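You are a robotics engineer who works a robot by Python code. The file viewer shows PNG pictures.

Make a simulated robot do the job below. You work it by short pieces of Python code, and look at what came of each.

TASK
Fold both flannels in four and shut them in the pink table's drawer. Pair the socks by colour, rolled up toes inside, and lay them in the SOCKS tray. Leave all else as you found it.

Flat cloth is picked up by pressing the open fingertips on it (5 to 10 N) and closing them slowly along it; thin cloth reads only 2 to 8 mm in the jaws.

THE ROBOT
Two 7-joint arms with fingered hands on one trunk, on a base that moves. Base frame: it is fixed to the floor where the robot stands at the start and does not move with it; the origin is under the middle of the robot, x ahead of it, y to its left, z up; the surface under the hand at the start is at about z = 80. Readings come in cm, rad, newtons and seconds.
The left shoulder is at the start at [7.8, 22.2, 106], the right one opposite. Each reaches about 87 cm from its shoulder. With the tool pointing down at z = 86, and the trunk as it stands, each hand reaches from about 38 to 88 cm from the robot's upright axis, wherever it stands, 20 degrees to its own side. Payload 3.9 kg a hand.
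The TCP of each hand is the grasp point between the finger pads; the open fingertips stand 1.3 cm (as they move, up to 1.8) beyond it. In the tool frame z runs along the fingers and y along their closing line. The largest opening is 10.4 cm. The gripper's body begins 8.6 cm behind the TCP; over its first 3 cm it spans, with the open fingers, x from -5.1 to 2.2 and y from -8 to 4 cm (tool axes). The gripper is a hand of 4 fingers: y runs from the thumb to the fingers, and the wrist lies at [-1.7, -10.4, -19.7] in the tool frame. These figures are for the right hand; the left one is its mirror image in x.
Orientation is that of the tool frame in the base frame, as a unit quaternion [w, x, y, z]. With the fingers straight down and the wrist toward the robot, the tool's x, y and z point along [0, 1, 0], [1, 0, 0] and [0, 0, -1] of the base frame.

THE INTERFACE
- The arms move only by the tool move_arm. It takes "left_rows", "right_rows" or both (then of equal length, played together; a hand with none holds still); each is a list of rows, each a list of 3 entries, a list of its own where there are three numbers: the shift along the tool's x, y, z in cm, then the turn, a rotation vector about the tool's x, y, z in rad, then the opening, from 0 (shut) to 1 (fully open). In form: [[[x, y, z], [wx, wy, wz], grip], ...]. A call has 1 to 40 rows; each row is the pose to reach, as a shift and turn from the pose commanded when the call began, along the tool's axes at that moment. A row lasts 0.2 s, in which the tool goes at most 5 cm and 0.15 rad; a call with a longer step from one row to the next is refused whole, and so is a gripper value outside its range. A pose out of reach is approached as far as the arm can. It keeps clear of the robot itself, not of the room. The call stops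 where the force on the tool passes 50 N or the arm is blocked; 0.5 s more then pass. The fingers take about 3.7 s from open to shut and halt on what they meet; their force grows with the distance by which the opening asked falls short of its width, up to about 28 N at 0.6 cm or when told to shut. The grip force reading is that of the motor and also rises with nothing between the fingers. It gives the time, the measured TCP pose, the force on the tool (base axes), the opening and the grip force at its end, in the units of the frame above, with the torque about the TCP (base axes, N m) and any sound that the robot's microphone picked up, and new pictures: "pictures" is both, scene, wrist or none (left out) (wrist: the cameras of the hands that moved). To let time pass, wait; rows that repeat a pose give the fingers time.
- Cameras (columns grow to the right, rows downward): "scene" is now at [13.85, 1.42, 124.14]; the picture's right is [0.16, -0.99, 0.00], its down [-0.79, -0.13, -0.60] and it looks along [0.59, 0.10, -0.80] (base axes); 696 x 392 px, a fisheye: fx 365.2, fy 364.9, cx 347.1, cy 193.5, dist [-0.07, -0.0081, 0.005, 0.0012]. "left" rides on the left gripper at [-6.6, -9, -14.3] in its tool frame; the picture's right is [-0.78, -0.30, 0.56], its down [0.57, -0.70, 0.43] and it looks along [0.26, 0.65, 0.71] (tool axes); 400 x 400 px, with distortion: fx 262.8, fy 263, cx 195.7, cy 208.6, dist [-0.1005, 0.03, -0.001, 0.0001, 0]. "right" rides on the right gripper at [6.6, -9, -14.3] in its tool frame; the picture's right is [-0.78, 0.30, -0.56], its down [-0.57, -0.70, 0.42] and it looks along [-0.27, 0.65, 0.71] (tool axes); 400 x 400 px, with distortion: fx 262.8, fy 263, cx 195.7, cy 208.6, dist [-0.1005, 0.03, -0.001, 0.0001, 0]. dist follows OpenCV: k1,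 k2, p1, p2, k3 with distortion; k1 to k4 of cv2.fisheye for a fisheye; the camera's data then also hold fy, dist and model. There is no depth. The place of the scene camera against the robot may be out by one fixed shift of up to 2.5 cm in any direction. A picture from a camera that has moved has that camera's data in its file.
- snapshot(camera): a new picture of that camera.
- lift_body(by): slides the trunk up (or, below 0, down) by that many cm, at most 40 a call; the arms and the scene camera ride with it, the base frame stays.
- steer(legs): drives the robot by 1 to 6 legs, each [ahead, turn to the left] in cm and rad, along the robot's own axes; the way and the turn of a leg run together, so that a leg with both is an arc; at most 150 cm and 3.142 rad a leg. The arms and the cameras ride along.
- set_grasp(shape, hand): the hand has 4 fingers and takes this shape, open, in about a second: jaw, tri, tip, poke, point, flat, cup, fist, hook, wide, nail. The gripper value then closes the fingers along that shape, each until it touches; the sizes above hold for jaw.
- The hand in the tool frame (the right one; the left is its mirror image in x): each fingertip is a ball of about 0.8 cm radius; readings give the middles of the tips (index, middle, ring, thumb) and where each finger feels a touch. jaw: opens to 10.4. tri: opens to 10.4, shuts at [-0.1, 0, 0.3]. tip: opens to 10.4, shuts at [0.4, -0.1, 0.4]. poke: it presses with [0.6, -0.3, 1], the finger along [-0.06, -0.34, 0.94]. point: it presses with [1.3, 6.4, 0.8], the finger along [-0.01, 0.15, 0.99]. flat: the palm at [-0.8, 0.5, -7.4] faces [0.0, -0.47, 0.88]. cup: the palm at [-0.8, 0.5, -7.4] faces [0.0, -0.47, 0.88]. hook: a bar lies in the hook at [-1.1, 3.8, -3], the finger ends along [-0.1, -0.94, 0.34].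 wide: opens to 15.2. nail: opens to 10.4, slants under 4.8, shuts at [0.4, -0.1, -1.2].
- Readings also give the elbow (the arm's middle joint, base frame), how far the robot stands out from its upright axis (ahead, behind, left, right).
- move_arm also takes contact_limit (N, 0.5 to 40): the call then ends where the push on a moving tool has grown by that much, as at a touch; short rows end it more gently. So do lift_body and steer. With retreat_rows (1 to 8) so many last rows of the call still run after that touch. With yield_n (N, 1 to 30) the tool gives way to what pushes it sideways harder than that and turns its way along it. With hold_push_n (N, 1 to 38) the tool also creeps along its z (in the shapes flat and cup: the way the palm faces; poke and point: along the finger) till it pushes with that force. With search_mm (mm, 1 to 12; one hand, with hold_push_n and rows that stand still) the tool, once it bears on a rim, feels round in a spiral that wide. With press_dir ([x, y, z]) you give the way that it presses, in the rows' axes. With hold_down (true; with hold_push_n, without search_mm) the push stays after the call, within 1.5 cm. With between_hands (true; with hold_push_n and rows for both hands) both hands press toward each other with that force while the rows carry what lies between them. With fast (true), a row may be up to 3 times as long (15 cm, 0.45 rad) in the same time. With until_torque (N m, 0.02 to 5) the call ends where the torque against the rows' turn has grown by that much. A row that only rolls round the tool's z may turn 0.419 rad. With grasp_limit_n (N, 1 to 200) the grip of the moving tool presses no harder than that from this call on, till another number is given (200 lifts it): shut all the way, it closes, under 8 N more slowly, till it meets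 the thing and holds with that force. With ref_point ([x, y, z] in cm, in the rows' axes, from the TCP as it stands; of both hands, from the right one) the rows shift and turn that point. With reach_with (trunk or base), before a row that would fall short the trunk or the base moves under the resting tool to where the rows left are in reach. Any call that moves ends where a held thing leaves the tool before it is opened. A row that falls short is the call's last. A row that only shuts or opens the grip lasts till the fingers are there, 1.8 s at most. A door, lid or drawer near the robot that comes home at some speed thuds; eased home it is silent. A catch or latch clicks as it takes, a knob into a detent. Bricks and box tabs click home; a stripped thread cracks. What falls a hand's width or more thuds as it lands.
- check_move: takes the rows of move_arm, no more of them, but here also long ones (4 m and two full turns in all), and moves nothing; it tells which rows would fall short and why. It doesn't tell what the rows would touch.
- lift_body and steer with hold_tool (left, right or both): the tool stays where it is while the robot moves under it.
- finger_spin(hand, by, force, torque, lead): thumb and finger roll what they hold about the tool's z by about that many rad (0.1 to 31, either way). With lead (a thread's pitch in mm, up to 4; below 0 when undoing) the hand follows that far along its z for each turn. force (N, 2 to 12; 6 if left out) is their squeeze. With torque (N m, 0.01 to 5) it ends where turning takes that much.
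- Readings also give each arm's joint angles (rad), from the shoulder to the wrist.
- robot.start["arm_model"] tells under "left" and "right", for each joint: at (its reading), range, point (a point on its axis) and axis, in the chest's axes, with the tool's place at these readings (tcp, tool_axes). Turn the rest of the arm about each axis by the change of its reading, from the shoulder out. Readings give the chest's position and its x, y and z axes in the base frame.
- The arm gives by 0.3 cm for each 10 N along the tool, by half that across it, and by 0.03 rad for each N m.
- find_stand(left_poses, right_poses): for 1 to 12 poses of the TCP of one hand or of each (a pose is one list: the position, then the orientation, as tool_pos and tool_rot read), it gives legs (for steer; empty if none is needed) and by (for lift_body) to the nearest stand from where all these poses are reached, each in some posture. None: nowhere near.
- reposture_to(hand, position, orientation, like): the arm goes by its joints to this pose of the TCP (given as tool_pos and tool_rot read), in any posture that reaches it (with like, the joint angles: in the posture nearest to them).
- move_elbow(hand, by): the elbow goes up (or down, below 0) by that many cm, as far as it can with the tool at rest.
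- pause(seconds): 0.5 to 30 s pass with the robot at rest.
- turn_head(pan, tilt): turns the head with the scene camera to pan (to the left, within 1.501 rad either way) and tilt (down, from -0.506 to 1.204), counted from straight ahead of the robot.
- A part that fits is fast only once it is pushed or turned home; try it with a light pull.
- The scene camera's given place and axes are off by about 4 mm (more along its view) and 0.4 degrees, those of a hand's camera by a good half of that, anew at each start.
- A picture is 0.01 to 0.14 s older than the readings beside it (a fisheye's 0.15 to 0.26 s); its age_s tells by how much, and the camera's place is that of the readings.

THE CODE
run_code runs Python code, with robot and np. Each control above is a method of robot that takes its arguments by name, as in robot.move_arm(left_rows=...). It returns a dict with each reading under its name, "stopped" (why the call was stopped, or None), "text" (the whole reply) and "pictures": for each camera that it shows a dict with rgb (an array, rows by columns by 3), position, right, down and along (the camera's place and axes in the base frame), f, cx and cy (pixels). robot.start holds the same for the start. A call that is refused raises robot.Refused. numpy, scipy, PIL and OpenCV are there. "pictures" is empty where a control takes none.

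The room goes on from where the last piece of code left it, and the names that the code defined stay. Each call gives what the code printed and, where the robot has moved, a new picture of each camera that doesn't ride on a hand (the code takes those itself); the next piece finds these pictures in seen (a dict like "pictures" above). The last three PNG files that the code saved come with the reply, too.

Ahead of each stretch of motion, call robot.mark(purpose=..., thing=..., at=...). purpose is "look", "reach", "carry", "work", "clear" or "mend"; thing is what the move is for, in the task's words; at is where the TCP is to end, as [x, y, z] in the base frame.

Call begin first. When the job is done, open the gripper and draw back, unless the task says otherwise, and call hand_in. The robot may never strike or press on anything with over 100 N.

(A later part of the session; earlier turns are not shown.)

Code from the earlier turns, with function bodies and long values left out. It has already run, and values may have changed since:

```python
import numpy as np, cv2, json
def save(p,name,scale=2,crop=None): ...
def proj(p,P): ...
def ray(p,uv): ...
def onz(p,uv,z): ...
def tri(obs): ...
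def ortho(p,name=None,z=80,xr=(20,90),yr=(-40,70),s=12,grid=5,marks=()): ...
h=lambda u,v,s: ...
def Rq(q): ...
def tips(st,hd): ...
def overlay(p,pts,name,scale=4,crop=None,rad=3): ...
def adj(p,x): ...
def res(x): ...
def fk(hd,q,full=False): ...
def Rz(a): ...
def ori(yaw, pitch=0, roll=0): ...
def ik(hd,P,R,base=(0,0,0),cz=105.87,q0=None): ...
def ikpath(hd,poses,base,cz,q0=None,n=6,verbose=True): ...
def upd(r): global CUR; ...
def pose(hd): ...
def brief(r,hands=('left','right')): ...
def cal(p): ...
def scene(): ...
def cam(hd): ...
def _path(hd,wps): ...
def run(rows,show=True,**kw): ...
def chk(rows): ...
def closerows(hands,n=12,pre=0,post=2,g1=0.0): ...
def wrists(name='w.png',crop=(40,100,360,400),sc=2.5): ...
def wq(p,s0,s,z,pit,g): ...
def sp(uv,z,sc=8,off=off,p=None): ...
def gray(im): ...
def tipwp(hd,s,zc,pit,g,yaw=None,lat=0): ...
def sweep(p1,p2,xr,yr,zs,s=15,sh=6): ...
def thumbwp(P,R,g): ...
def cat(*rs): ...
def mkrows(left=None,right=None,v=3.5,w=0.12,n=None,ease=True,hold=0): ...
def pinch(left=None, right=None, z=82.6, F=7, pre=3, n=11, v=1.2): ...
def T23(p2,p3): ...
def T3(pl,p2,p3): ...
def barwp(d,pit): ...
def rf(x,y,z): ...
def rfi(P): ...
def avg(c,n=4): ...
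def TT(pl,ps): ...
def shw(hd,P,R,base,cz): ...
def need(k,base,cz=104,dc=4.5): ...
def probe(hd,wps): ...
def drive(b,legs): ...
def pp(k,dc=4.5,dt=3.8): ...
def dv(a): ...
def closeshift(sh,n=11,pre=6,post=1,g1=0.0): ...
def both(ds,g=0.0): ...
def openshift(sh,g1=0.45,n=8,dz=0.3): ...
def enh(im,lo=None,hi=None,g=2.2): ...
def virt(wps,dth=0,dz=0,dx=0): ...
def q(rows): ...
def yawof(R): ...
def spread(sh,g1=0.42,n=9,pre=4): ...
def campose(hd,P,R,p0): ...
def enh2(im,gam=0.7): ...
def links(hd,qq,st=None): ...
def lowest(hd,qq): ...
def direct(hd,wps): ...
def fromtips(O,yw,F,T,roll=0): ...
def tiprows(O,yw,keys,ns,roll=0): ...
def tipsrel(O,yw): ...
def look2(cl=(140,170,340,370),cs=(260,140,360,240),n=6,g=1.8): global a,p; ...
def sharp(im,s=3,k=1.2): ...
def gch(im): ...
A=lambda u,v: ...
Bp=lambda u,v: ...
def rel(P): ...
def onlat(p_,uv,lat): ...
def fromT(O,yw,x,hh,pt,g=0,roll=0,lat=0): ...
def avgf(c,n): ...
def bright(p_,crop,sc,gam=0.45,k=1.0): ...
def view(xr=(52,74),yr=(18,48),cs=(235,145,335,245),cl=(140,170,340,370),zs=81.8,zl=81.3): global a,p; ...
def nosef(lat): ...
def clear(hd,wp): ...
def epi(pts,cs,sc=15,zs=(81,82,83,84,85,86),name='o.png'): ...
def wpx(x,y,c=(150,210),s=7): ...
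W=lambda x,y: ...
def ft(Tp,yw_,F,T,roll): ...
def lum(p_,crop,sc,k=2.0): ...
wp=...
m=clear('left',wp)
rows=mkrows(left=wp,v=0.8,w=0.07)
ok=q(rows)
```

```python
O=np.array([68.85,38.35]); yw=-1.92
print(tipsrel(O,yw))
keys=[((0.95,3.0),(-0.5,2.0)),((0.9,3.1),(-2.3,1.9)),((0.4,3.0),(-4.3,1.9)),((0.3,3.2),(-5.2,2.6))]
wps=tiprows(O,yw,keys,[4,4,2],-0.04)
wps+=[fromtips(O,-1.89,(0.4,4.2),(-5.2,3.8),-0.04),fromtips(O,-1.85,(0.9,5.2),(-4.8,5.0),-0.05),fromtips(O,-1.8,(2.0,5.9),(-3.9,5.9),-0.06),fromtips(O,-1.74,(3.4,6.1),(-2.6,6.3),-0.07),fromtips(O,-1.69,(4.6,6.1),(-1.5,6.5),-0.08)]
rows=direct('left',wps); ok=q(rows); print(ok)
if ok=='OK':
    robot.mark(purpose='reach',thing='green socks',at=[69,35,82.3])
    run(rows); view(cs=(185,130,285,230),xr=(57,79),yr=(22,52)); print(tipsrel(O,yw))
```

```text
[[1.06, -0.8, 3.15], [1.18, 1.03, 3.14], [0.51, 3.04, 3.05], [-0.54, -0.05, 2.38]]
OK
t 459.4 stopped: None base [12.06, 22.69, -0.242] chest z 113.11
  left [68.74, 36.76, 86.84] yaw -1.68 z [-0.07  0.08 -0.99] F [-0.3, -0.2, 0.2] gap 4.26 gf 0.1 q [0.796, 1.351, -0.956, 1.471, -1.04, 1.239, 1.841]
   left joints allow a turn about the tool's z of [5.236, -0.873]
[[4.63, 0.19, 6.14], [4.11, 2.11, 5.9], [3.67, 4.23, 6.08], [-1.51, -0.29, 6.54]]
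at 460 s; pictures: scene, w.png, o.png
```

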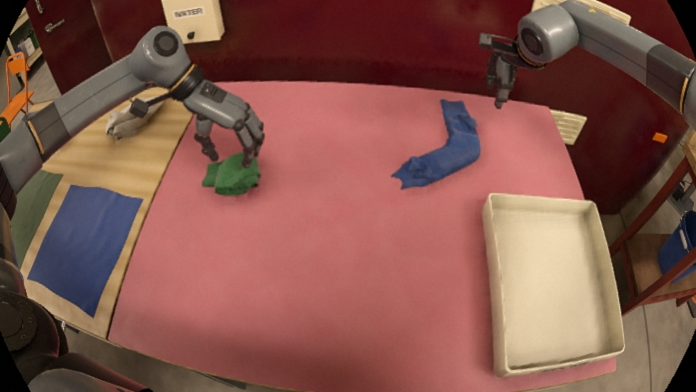

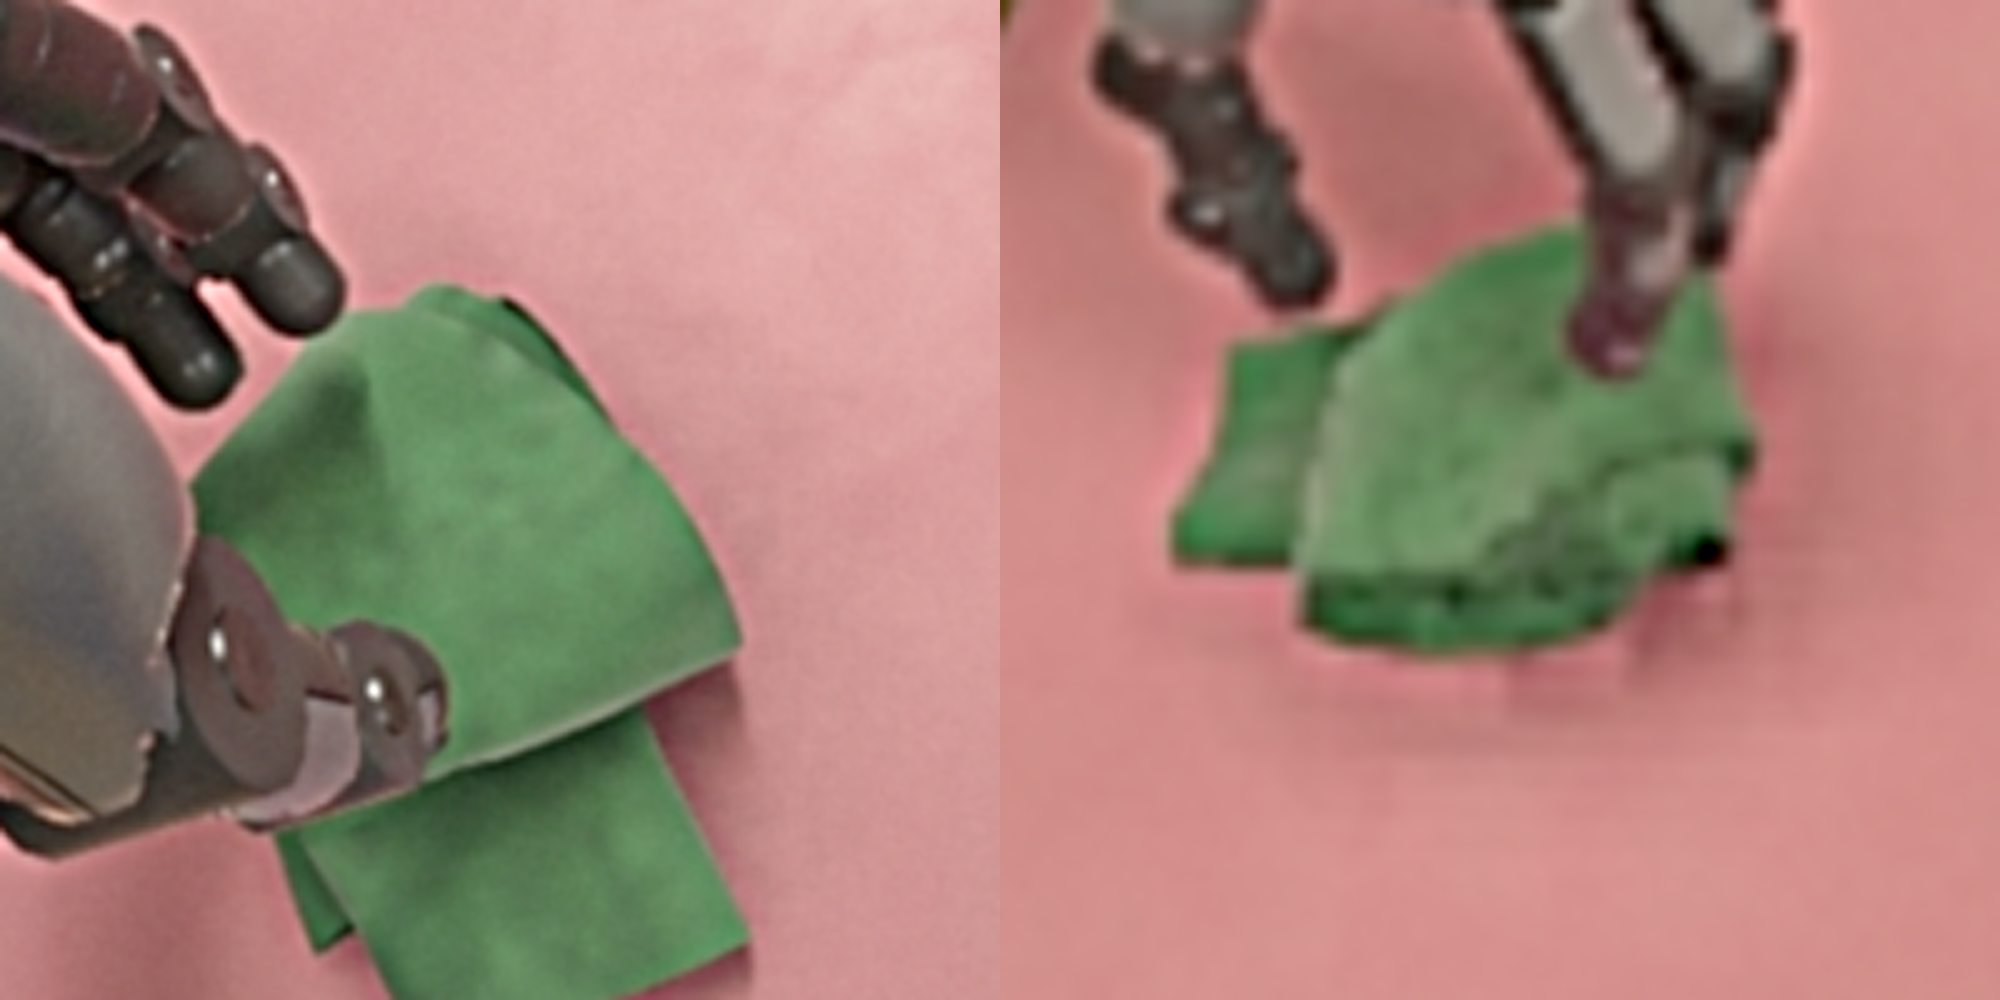

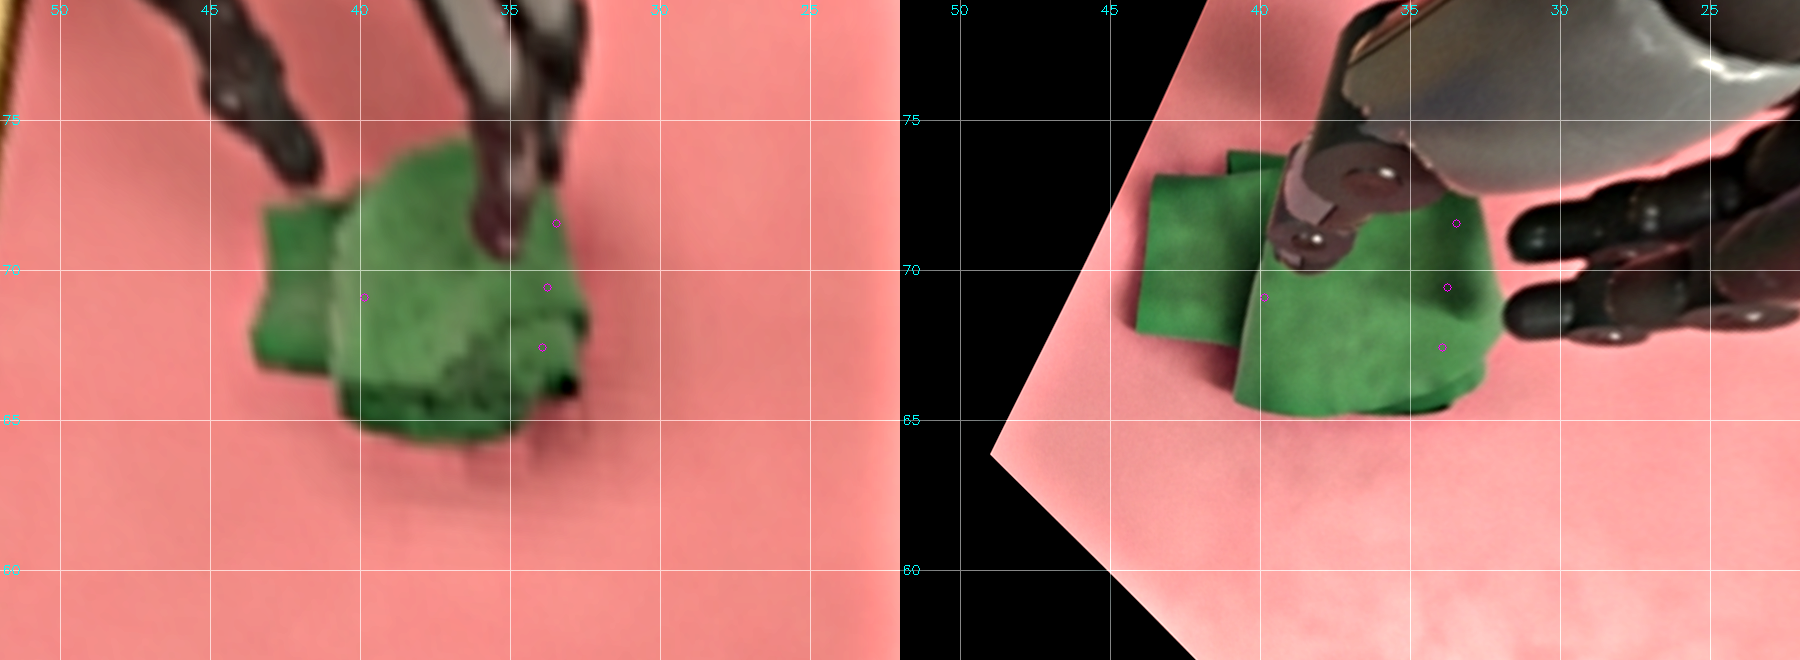

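```python
O=np.array([68.75,40.3]); yw=-1.68     # the roll's front
w1=fromtips(O,yw,(0.3,6.0),(-3.6,5.7),-0.06)
w2=fromtips(O,yw,(-1.0,4.6),(-3.0,4.0),-0.06)
w3=fromtips(O,yw,(-1.15,2.6),(-2.85,1.95),-0.06)
w4=fromtips(O,yw,(-1.0,1.7),(-2.75,1.1),-0.06)
wp=[w1,w2,w3,w4]; m=clear('left',wp)
rows=mkrows(left=wp,v=0.9,w=0.08); ok=q(rows); print(len(rows['left_rows']),ok,[r[2] for r in rows['left_rows']])
if ok=='OK' and m>2:
    robot.mark(purpose='work',thing='green socks',at=[round(float(x),1) for x in w4[0]])
    run(rows); view(cs=(175,130,275,230),xr=(57,79),yr=(22,52)); print(tipsrel(O,yw))
```

```text
[69.  42.  86.4] [ 0.63  1.42 -0.88  1.4  -0.83  1.25  1.58] 0.0 0.0 margin 0.75 low 16.0 elbow z 110.7
[69.  42.4 84.9] [ 0.51  1.35 -0.83  1.29 -0.64  1.3   1.39] 0.01 0.001 margin 0.71 low 10.7 elbow z 108.0
[69.  42.4 82.8] [ 0.48  1.29 -0.83  1.21 -0.6   1.33  1.31] 0.0 0.0 margin 0.68 low 7.4 elbow z 106.1
[69.  42.3 82. ] [ 0.49  1.29 -0.84  1.22 -0.63  1.31  1.32] 0.0 0.0 margin 0.7 low 7.2 elbow z 106.1
23 OK [0.422, 0.405, 0.378, 0.35, 0.323, 0.296, 0.271, 0.245, 0.221, 0.197, 0.172, 0.147, 0.123, 0.1, 0.079, 0.061, 0.046, 0.034, 0.024, 0.017, 0.016, 0.018, 0.019]
t 465.2 stopped: None base [12.06, 22.69, -0.242] chest z 113.11
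  left [69.01, 42.26, 81.94] yaw -1.70 z [-0.1  -0.32 -0.94] F [-0.4, -0.1, 0.2] gap 0.0 gf 9.3 q [0.485, 1.292, -0.841, 1.222, -0.625, 1.309, 1.314]
   left joints allow a turn about the tool's z of [4.538, -1.222]
[[-1.45, -0.79, 1.6], [-1.47, 1.14, 1.4], [-1.72, 2.9, 1.47], [-2.26, 0.14, 1.4]]
at 465 s; pictures: scene, w.png, o.png
```

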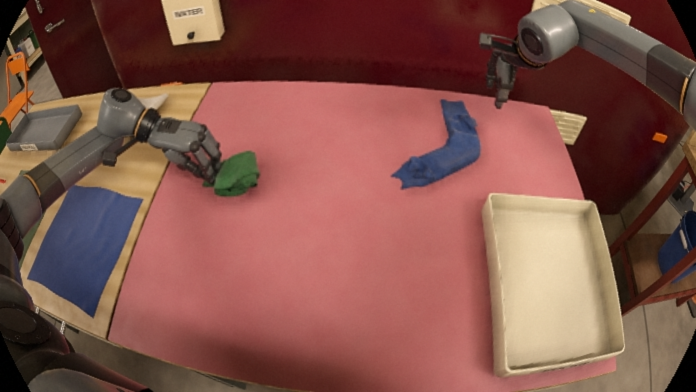

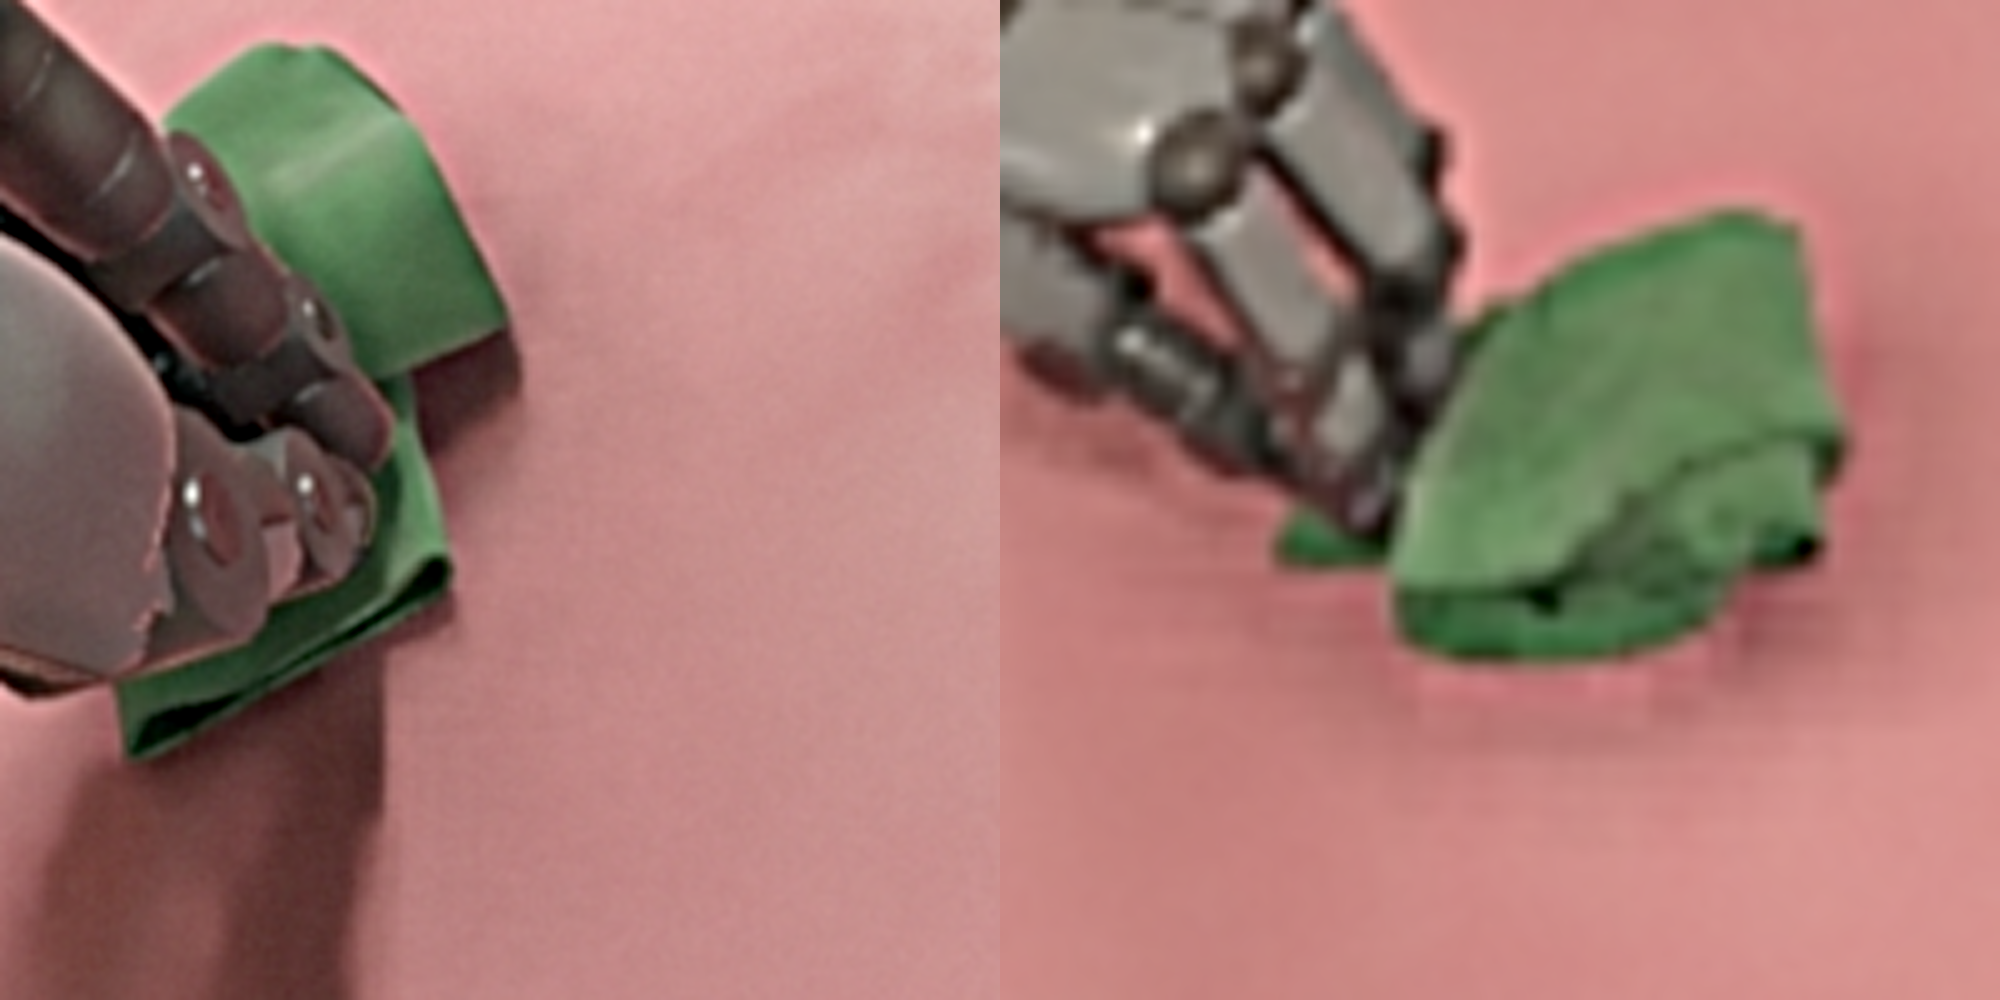

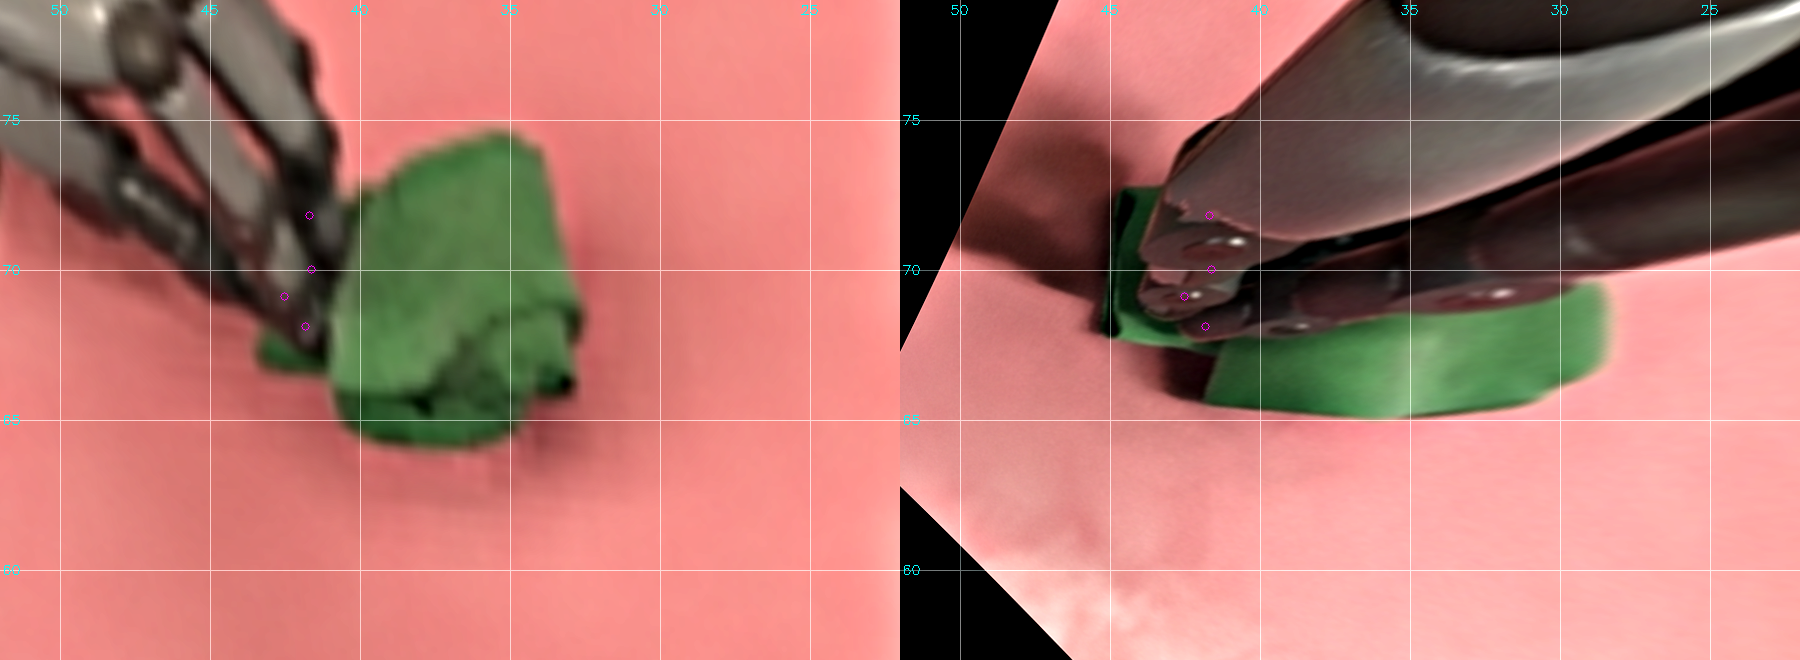

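```python
keys=[((-1.1,1.7),(-2.75,1.1)),((-0.6,1.75),(-2.75,1.0)),((2.4,1.75),(-2.75,0.95))]
wps=tiprows(O,yw,keys,[2,9],-0.06)
for w in wps: print(np.round(w[0],2),round(float(np.arccos(-w[1][2,2])),2),w[2])
rows=direct('left',wps); ok=q(rows); print(ok)
if ok=='OK':
    run(rows); view(cs=(185,130,285,230),xr=(57,79),yr=(22,52)); print(tipsrel(O,yw))
```

```text
[68.98 42.21 81.94] 0.35 0.035
[68.97 42.09 81.93] 0.34 0.06
[68.95 41.91 81.94] 0.3 0.091
[68.93 41.73 81.94] 0.27 0.122
[68.91 41.55 81.94] 0.25 0.153
[68.89 41.38 81.93] 0.23 0.184
[68.87 41.21 81.93] 0.21 0.216
[68.85 41.04 81.93] 0.2 0.247
[68.84 40.87 81.93] 0.18 0.279
[68.82 40.7  81.93] 0.17 0.311
[68.8  40.53 81.92] 0.17 0.342
OK
t 467.9 stopped: None base [12.06, 22.69, -0.242] chest z 113.11
  left [68.79, 40.55, 81.94] yaw -1.68 z [-0.08 -0.15 -0.99] F [-0.6, 0.1, 0.2] gap 3.54 gf 0.0 q [0.564, 1.34, -0.894, 1.349, -0.785, 1.196, 1.492]
   left joints allow a turn about the tool's z of [4.887, -1.047]
[[2.27, -0.88, 1.74], [2.42, 1.08, 1.77], [2.23, 3.21, 1.9], [-2.75, -0.0, 1.04]]
at 470 s; pictures: scene, w.png, o.png
```

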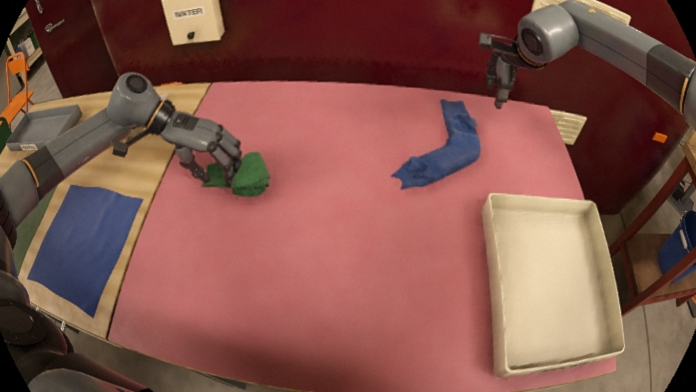

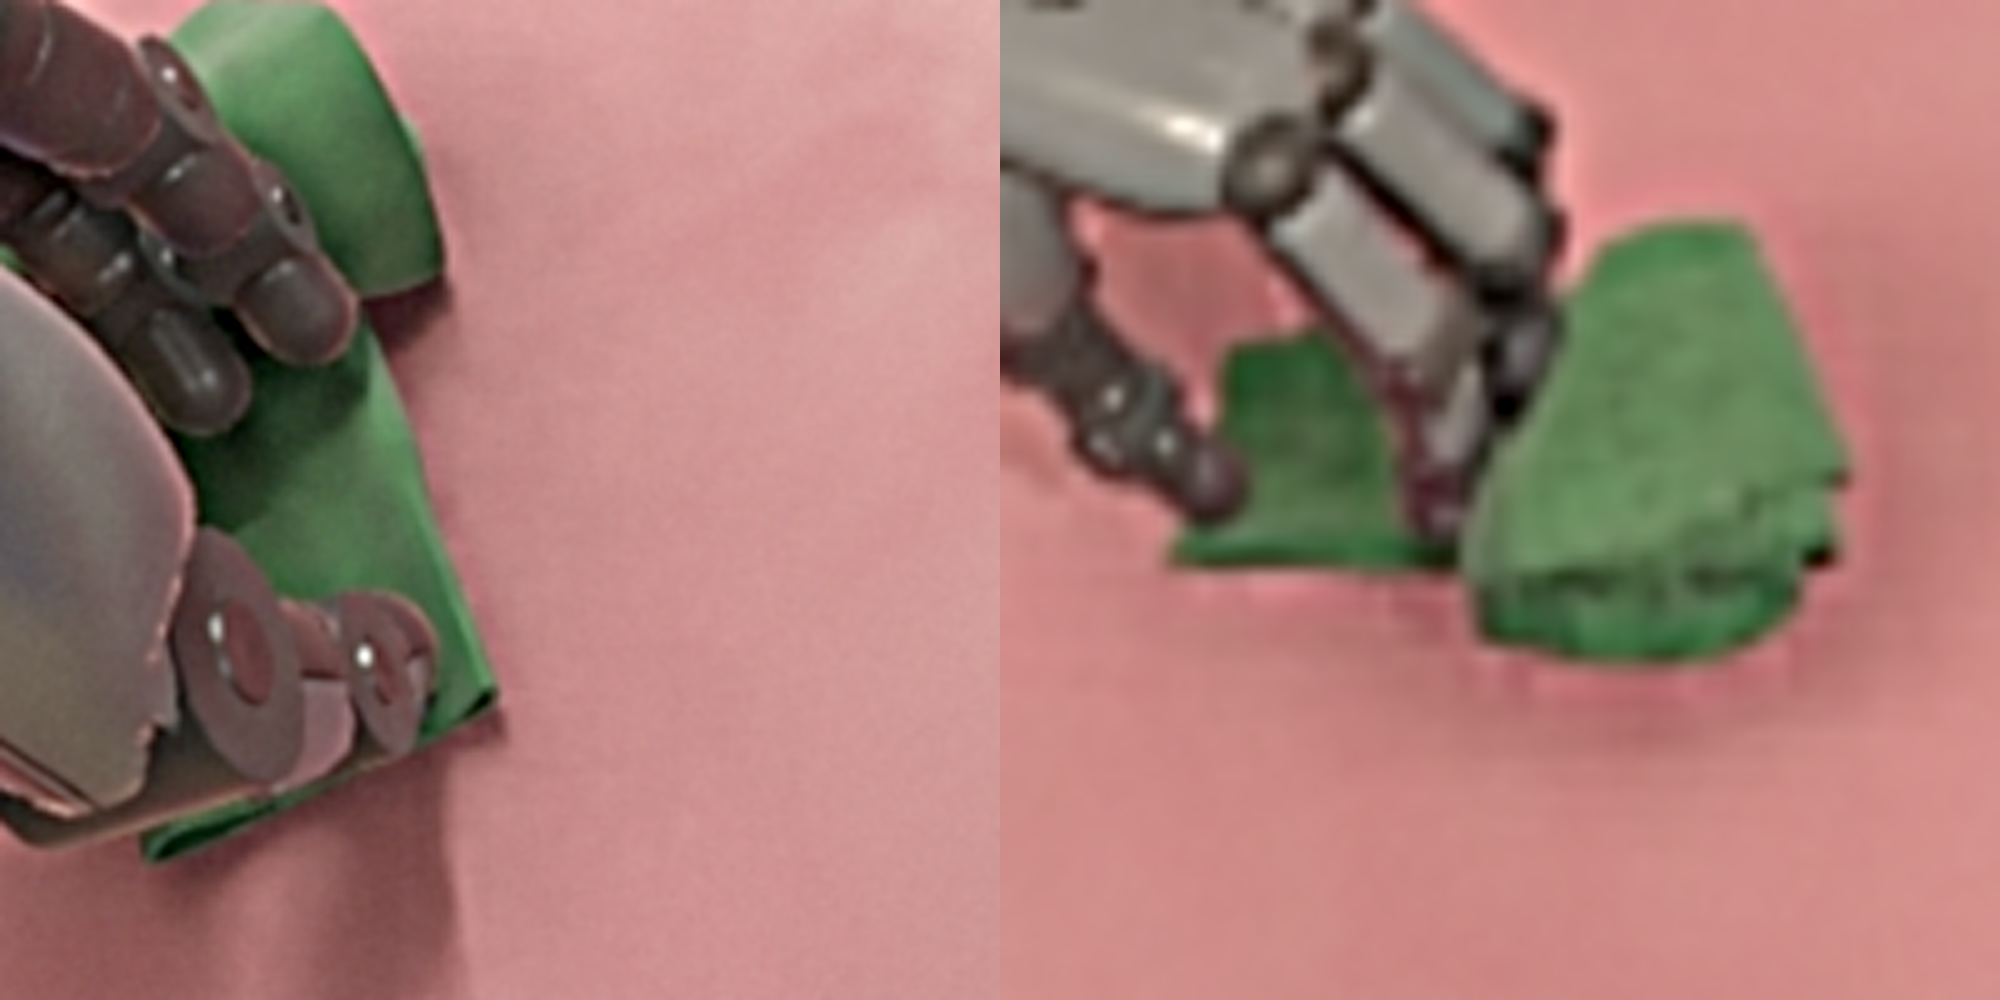

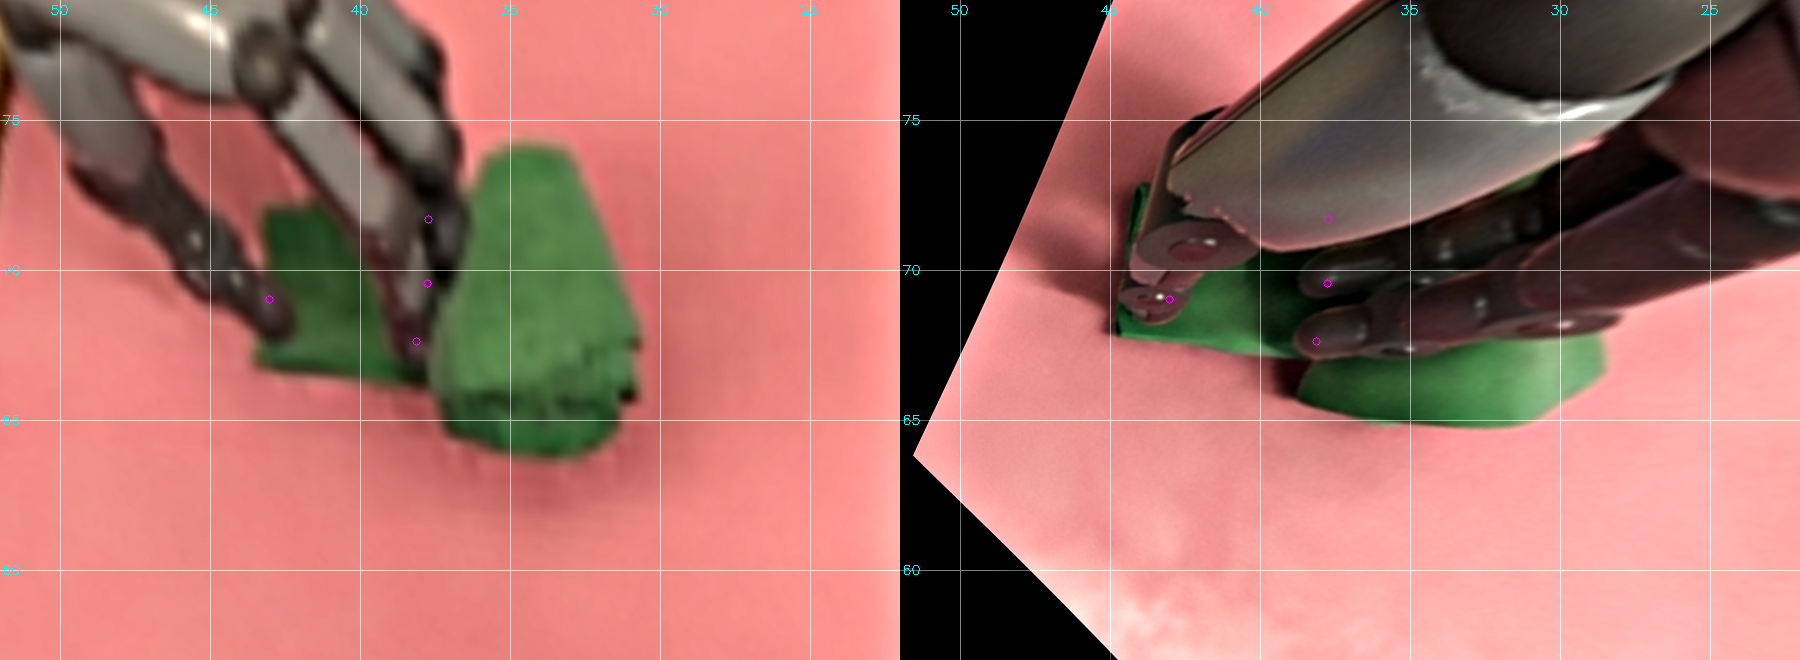

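```python
Op=O.copy()
O=np.array([68.2,31.1]); yw=-1.47     # rear of the roll
w1=fromtips(Op,-1.68,(1.7,2.6),(-3.0,1.9),-0.06)
w2=fromtips(Op,-1.66,(2.2,5.0),(-2.5,4.9),-0.06)
w3=fromtips(O,-1.58,(-1.6,5.4),(-6.3,6.6),-0.07)
w4=fromtips(O,-1.5,(1.9,3.9),(-2.5,6.4),-0.08)
w5=fromtips(O,yw,(1.9,1.8),(-2.4,4.7),-0.08)
w6=fromtips(O,yw,(1.7,1.0),(-2.55,3.85),-0.08)
wp=[w1,w2,w3,w4,w5,w6]; m=clear('left',wp+[fromtips(O,yw,(-0.9,1.9),(-2.6,3.6),-0.08)])
rows=mkrows(left=wp,v=1.3,w=0.1); ok=q(rows); print(len(rows['left_rows']),ok)
if ok=='OK' and m>2:
    robot.mark(purpose='reach',thing='green socks',at=[round(float(x),1) for x in w6[0]])
    run(rows); view(cs=(200,130,300,230),xr=(57,79),yr=(22,52)); print(tipsrel(O,yw))
```

```text
[68.8 41.  82.8] [ 0.58  1.35 -0.89  1.34 -0.79  1.22  1.49] 0.0 0.0 margin 0.79 low 11.2 elbow z 108.4
[68.8 40.5 85.5] [ 0.67  1.41 -0.92  1.44 -0.9   1.2   1.67] 0.01 0.0 margin 0.81 low 16.0 elbow z 110.8
[68.3 35.  86.6] [ 0.92  1.32 -1.04  1.54 -1.24  1.22  2.14] 0.0 0.0 margin 0.79 low 21.3 elbow z 112.0
[68.2 31.2 85.7] [ 1.12  1.13 -1.18  1.47 -1.48  1.37  2.47] 0.0 0.0 margin 0.53 low 23.1 elbow z 112.0
[68.2 31.1 83.8] [ 1.14  1.07 -1.23  1.42 -1.54  1.39  2.53] 0.0 0.0 margin 0.48 low 21.4 elbow z 111.4
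[68.2 31.3 82.9] [ 1.13  1.07 -1.23  1.42 -1.55  1.37  2.52] 0.0 0.0 margin 0.48 low 20.6 elbow z 111.1
[68.1 32.6 83.2] [ 1.21  0.99 -1.31  1.36 -1.63  1.51  2.58] 0.01 0.0 margin 0.42 low 20.6 elbow z 111.7
20 OK
t 477.0 stopped: None base [12.06, 22.69, -0.242] chest z 113.11
  left [68.18, 31.39, 82.84] yaw -1.43 z [-0.13  0.55 -0.83] F [-0.4, 0.0, -0.2] gap 3.39 gf 0.0 q [1.119, 1.068, -1.218, 1.431, -1.562, 1.379, 2.527]
   left joints allow a turn about the tool's z of [1.396, -0.349]
[[1.56, -0.9, 0.93], [1.55, 1.01, 0.79], [1.65, 3.18, 0.96], [-2.6, 0.01, 3.83]]
at 477 s; pictures: scene, w.png, o.png
```

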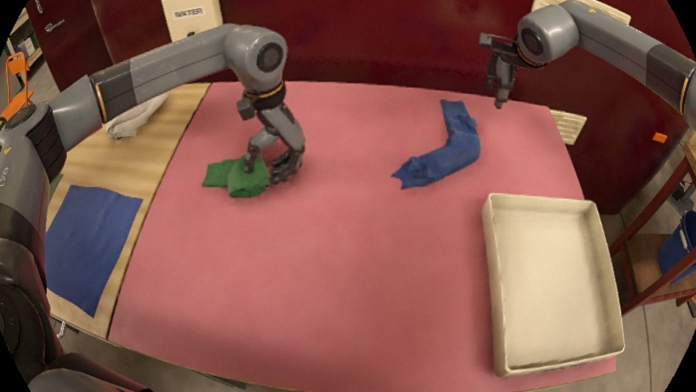

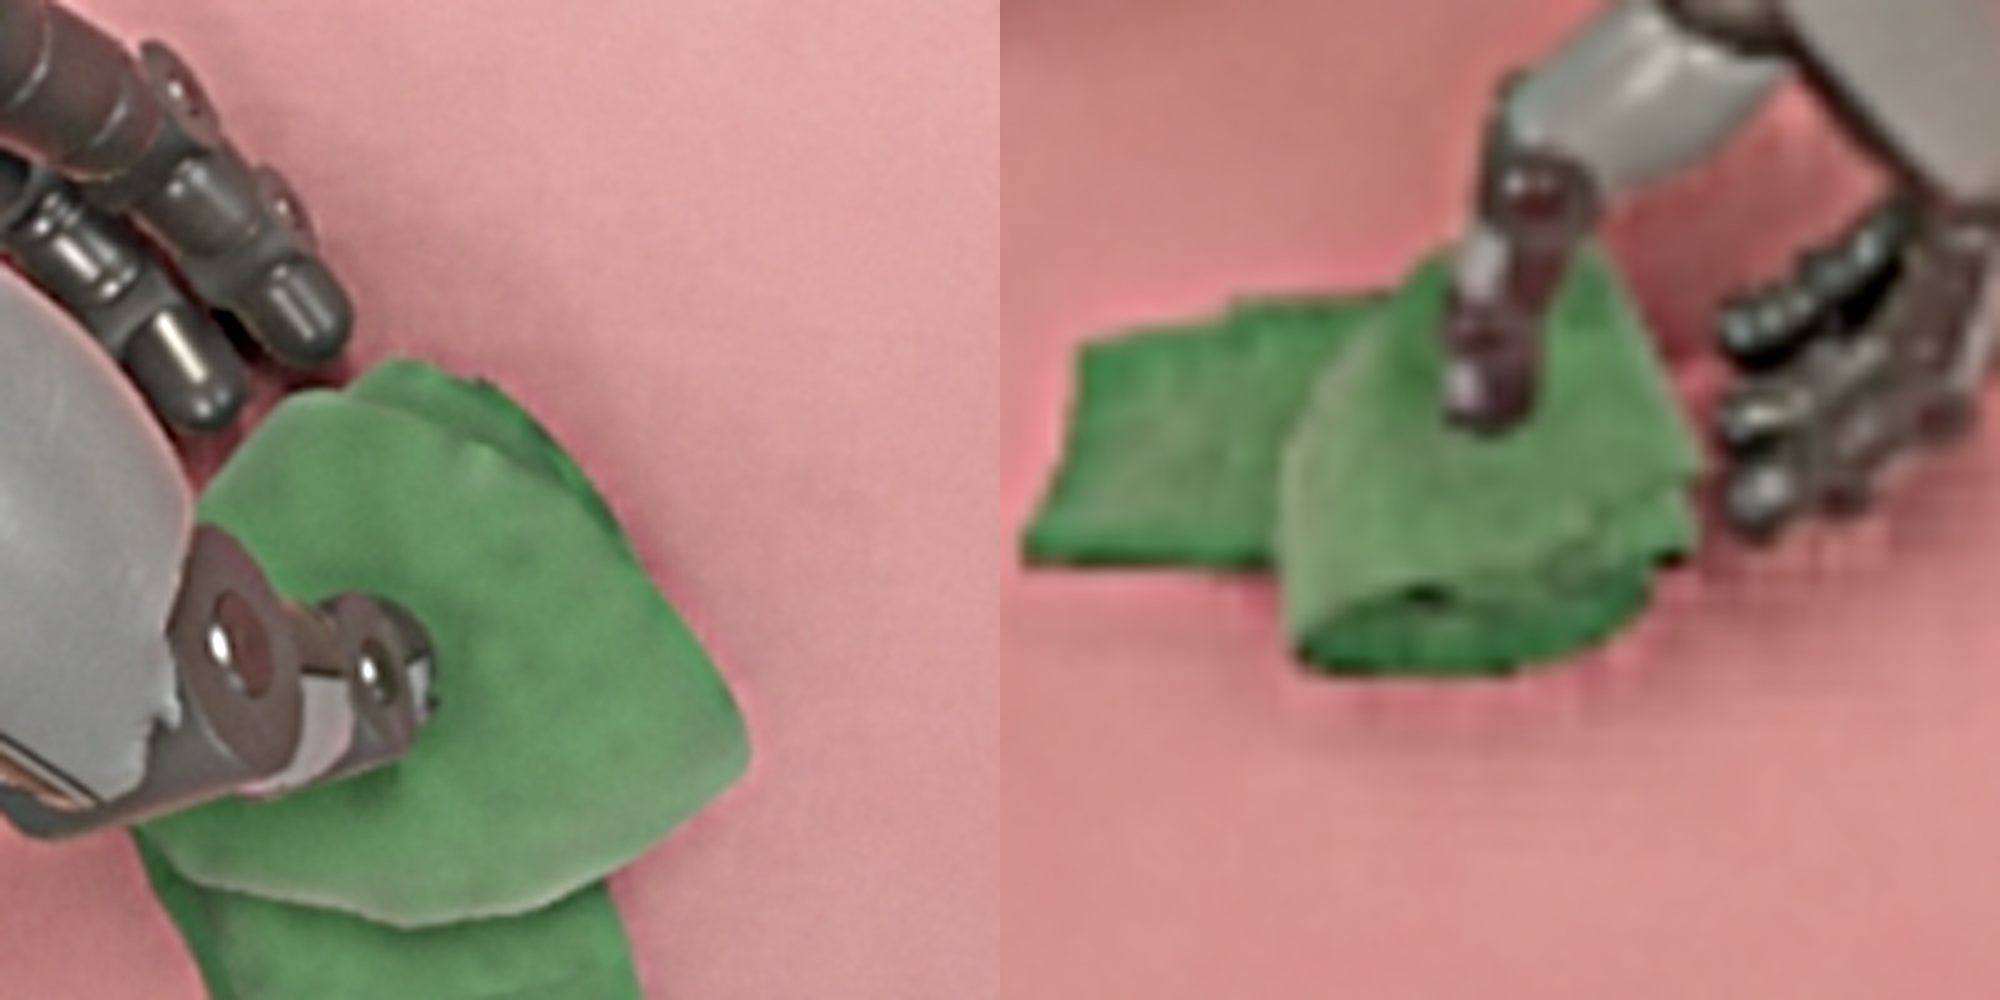

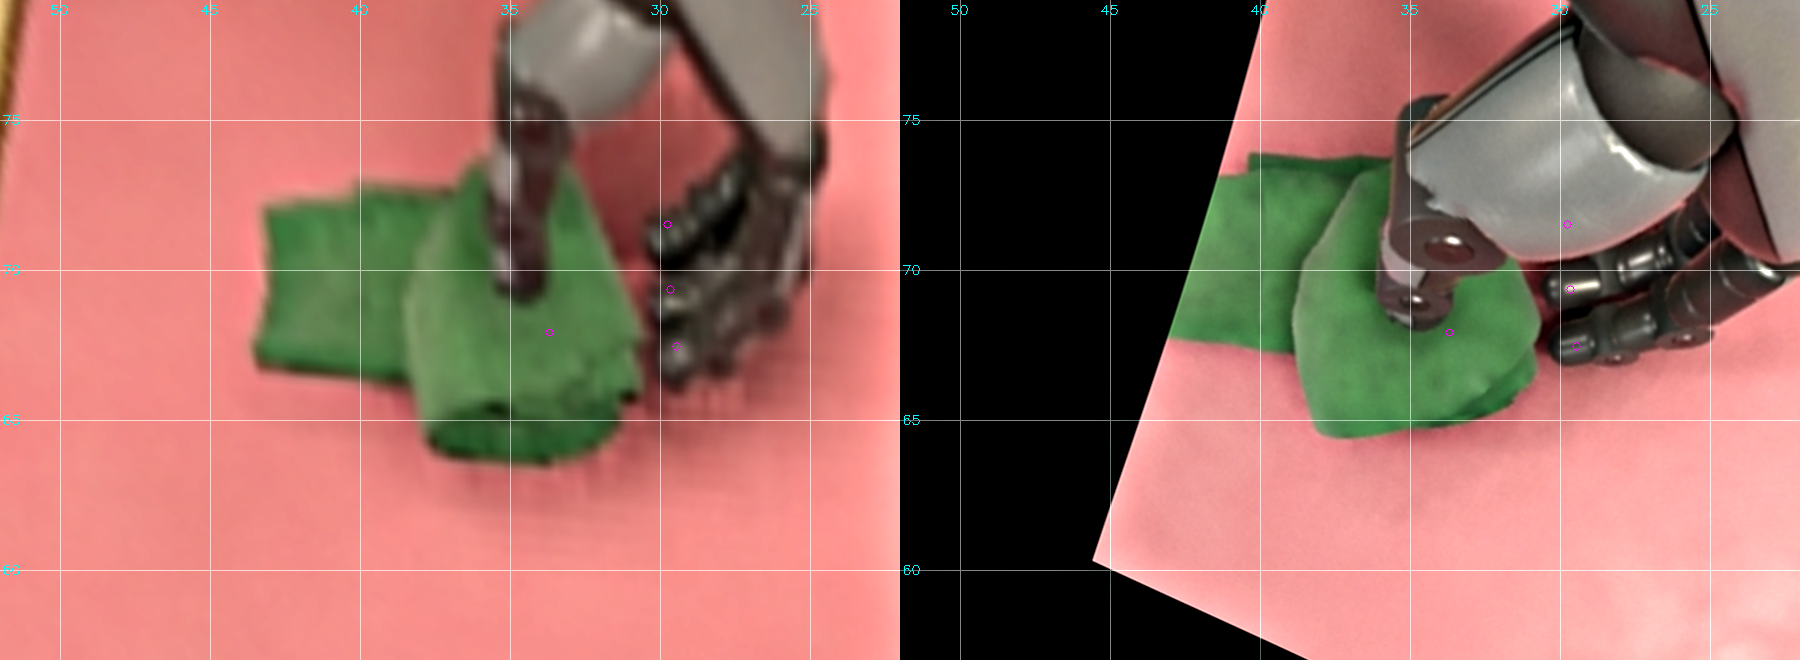

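```python
ks=[((1.25,1.05),(-2.6,3.45)),((0.8,1.05),(-2.65,3.1)),((0.35,1.05),(-2.7,2.9)),((-0.1,1.05),(-2.75,2.85)),((-0.5,1.1),(-2.85,2.95)),((-0.85,1.45),(-2.95,3.3)),((-1.2,2.0),(-3.05,3.75)),((-1.6,2.6),(-3.1,4.05))]
wps=[fromtips(O,yw,F,T,-0.08) for F,T in ks]
wps+= [(wps[-1][0],wps[-1][1],0.0)]*2
for w in wps: print(np.round(w[0],2),round(float(np.arccos(-w[1][2,2])),2),w[2])
rows=direct('left',wps); ok=q(rows); print(ok)
if ok=='OK':
    robot.mark(purpose='work',thing='green socks',at=[68.8,41.3,83.2])
    run(rows,grasp_limit_n=8); view(cs=(195,130,295,230),xr=(57,79),yr=(22,52)); print(tipsrel(O,yw))
```

```text
[68.18 31.58 82.77] 0.56 0.278
[68.16 31.83 82.6 ] 0.54 0.227
[68.13 32.08 82.5 ] 0.55 0.184
[68.11 32.31 82.46] 0.6 0.149
[68.09 32.54 82.52] 0.67 0.129
[68.06 32.74 82.86] 0.73 0.11
[68.04 32.96 83.35] 0.76 0.086
[68.02 33.18 83.8 ] 0.77 0.042
[68.02 33.18 83.8 ] 0.77 0.0
[68.02 33.18 83.8 ] 0.77 0.0
OK
t 479.7 stopped: None base [12.06, 22.69, -0.242] chest z 113.2
  left [68.01, 33.12, 83.84] yaw -1.41 z [-0.15  0.68 -0.72] F [-0.4, 0.1, -0.8] gap 0.99 gf 7.9 q [1.203, 1.03, -1.3, 1.395, -1.611, 1.499, 2.578]
   left_mean force [-0.45, 0.18, -0.76]
   right_mean force [0.07, -0.13, 0.02]
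   left joints allow a turn about the tool's z of [1.222, -0.349]
[[-1.55, -0.78, 2.9], [-1.36, 1.1, 2.44], [-1.75, 2.94, 2.92], [-2.95, 0.0, 4.19]]
at 480 s; pictures: scene, w.png, o.png
```

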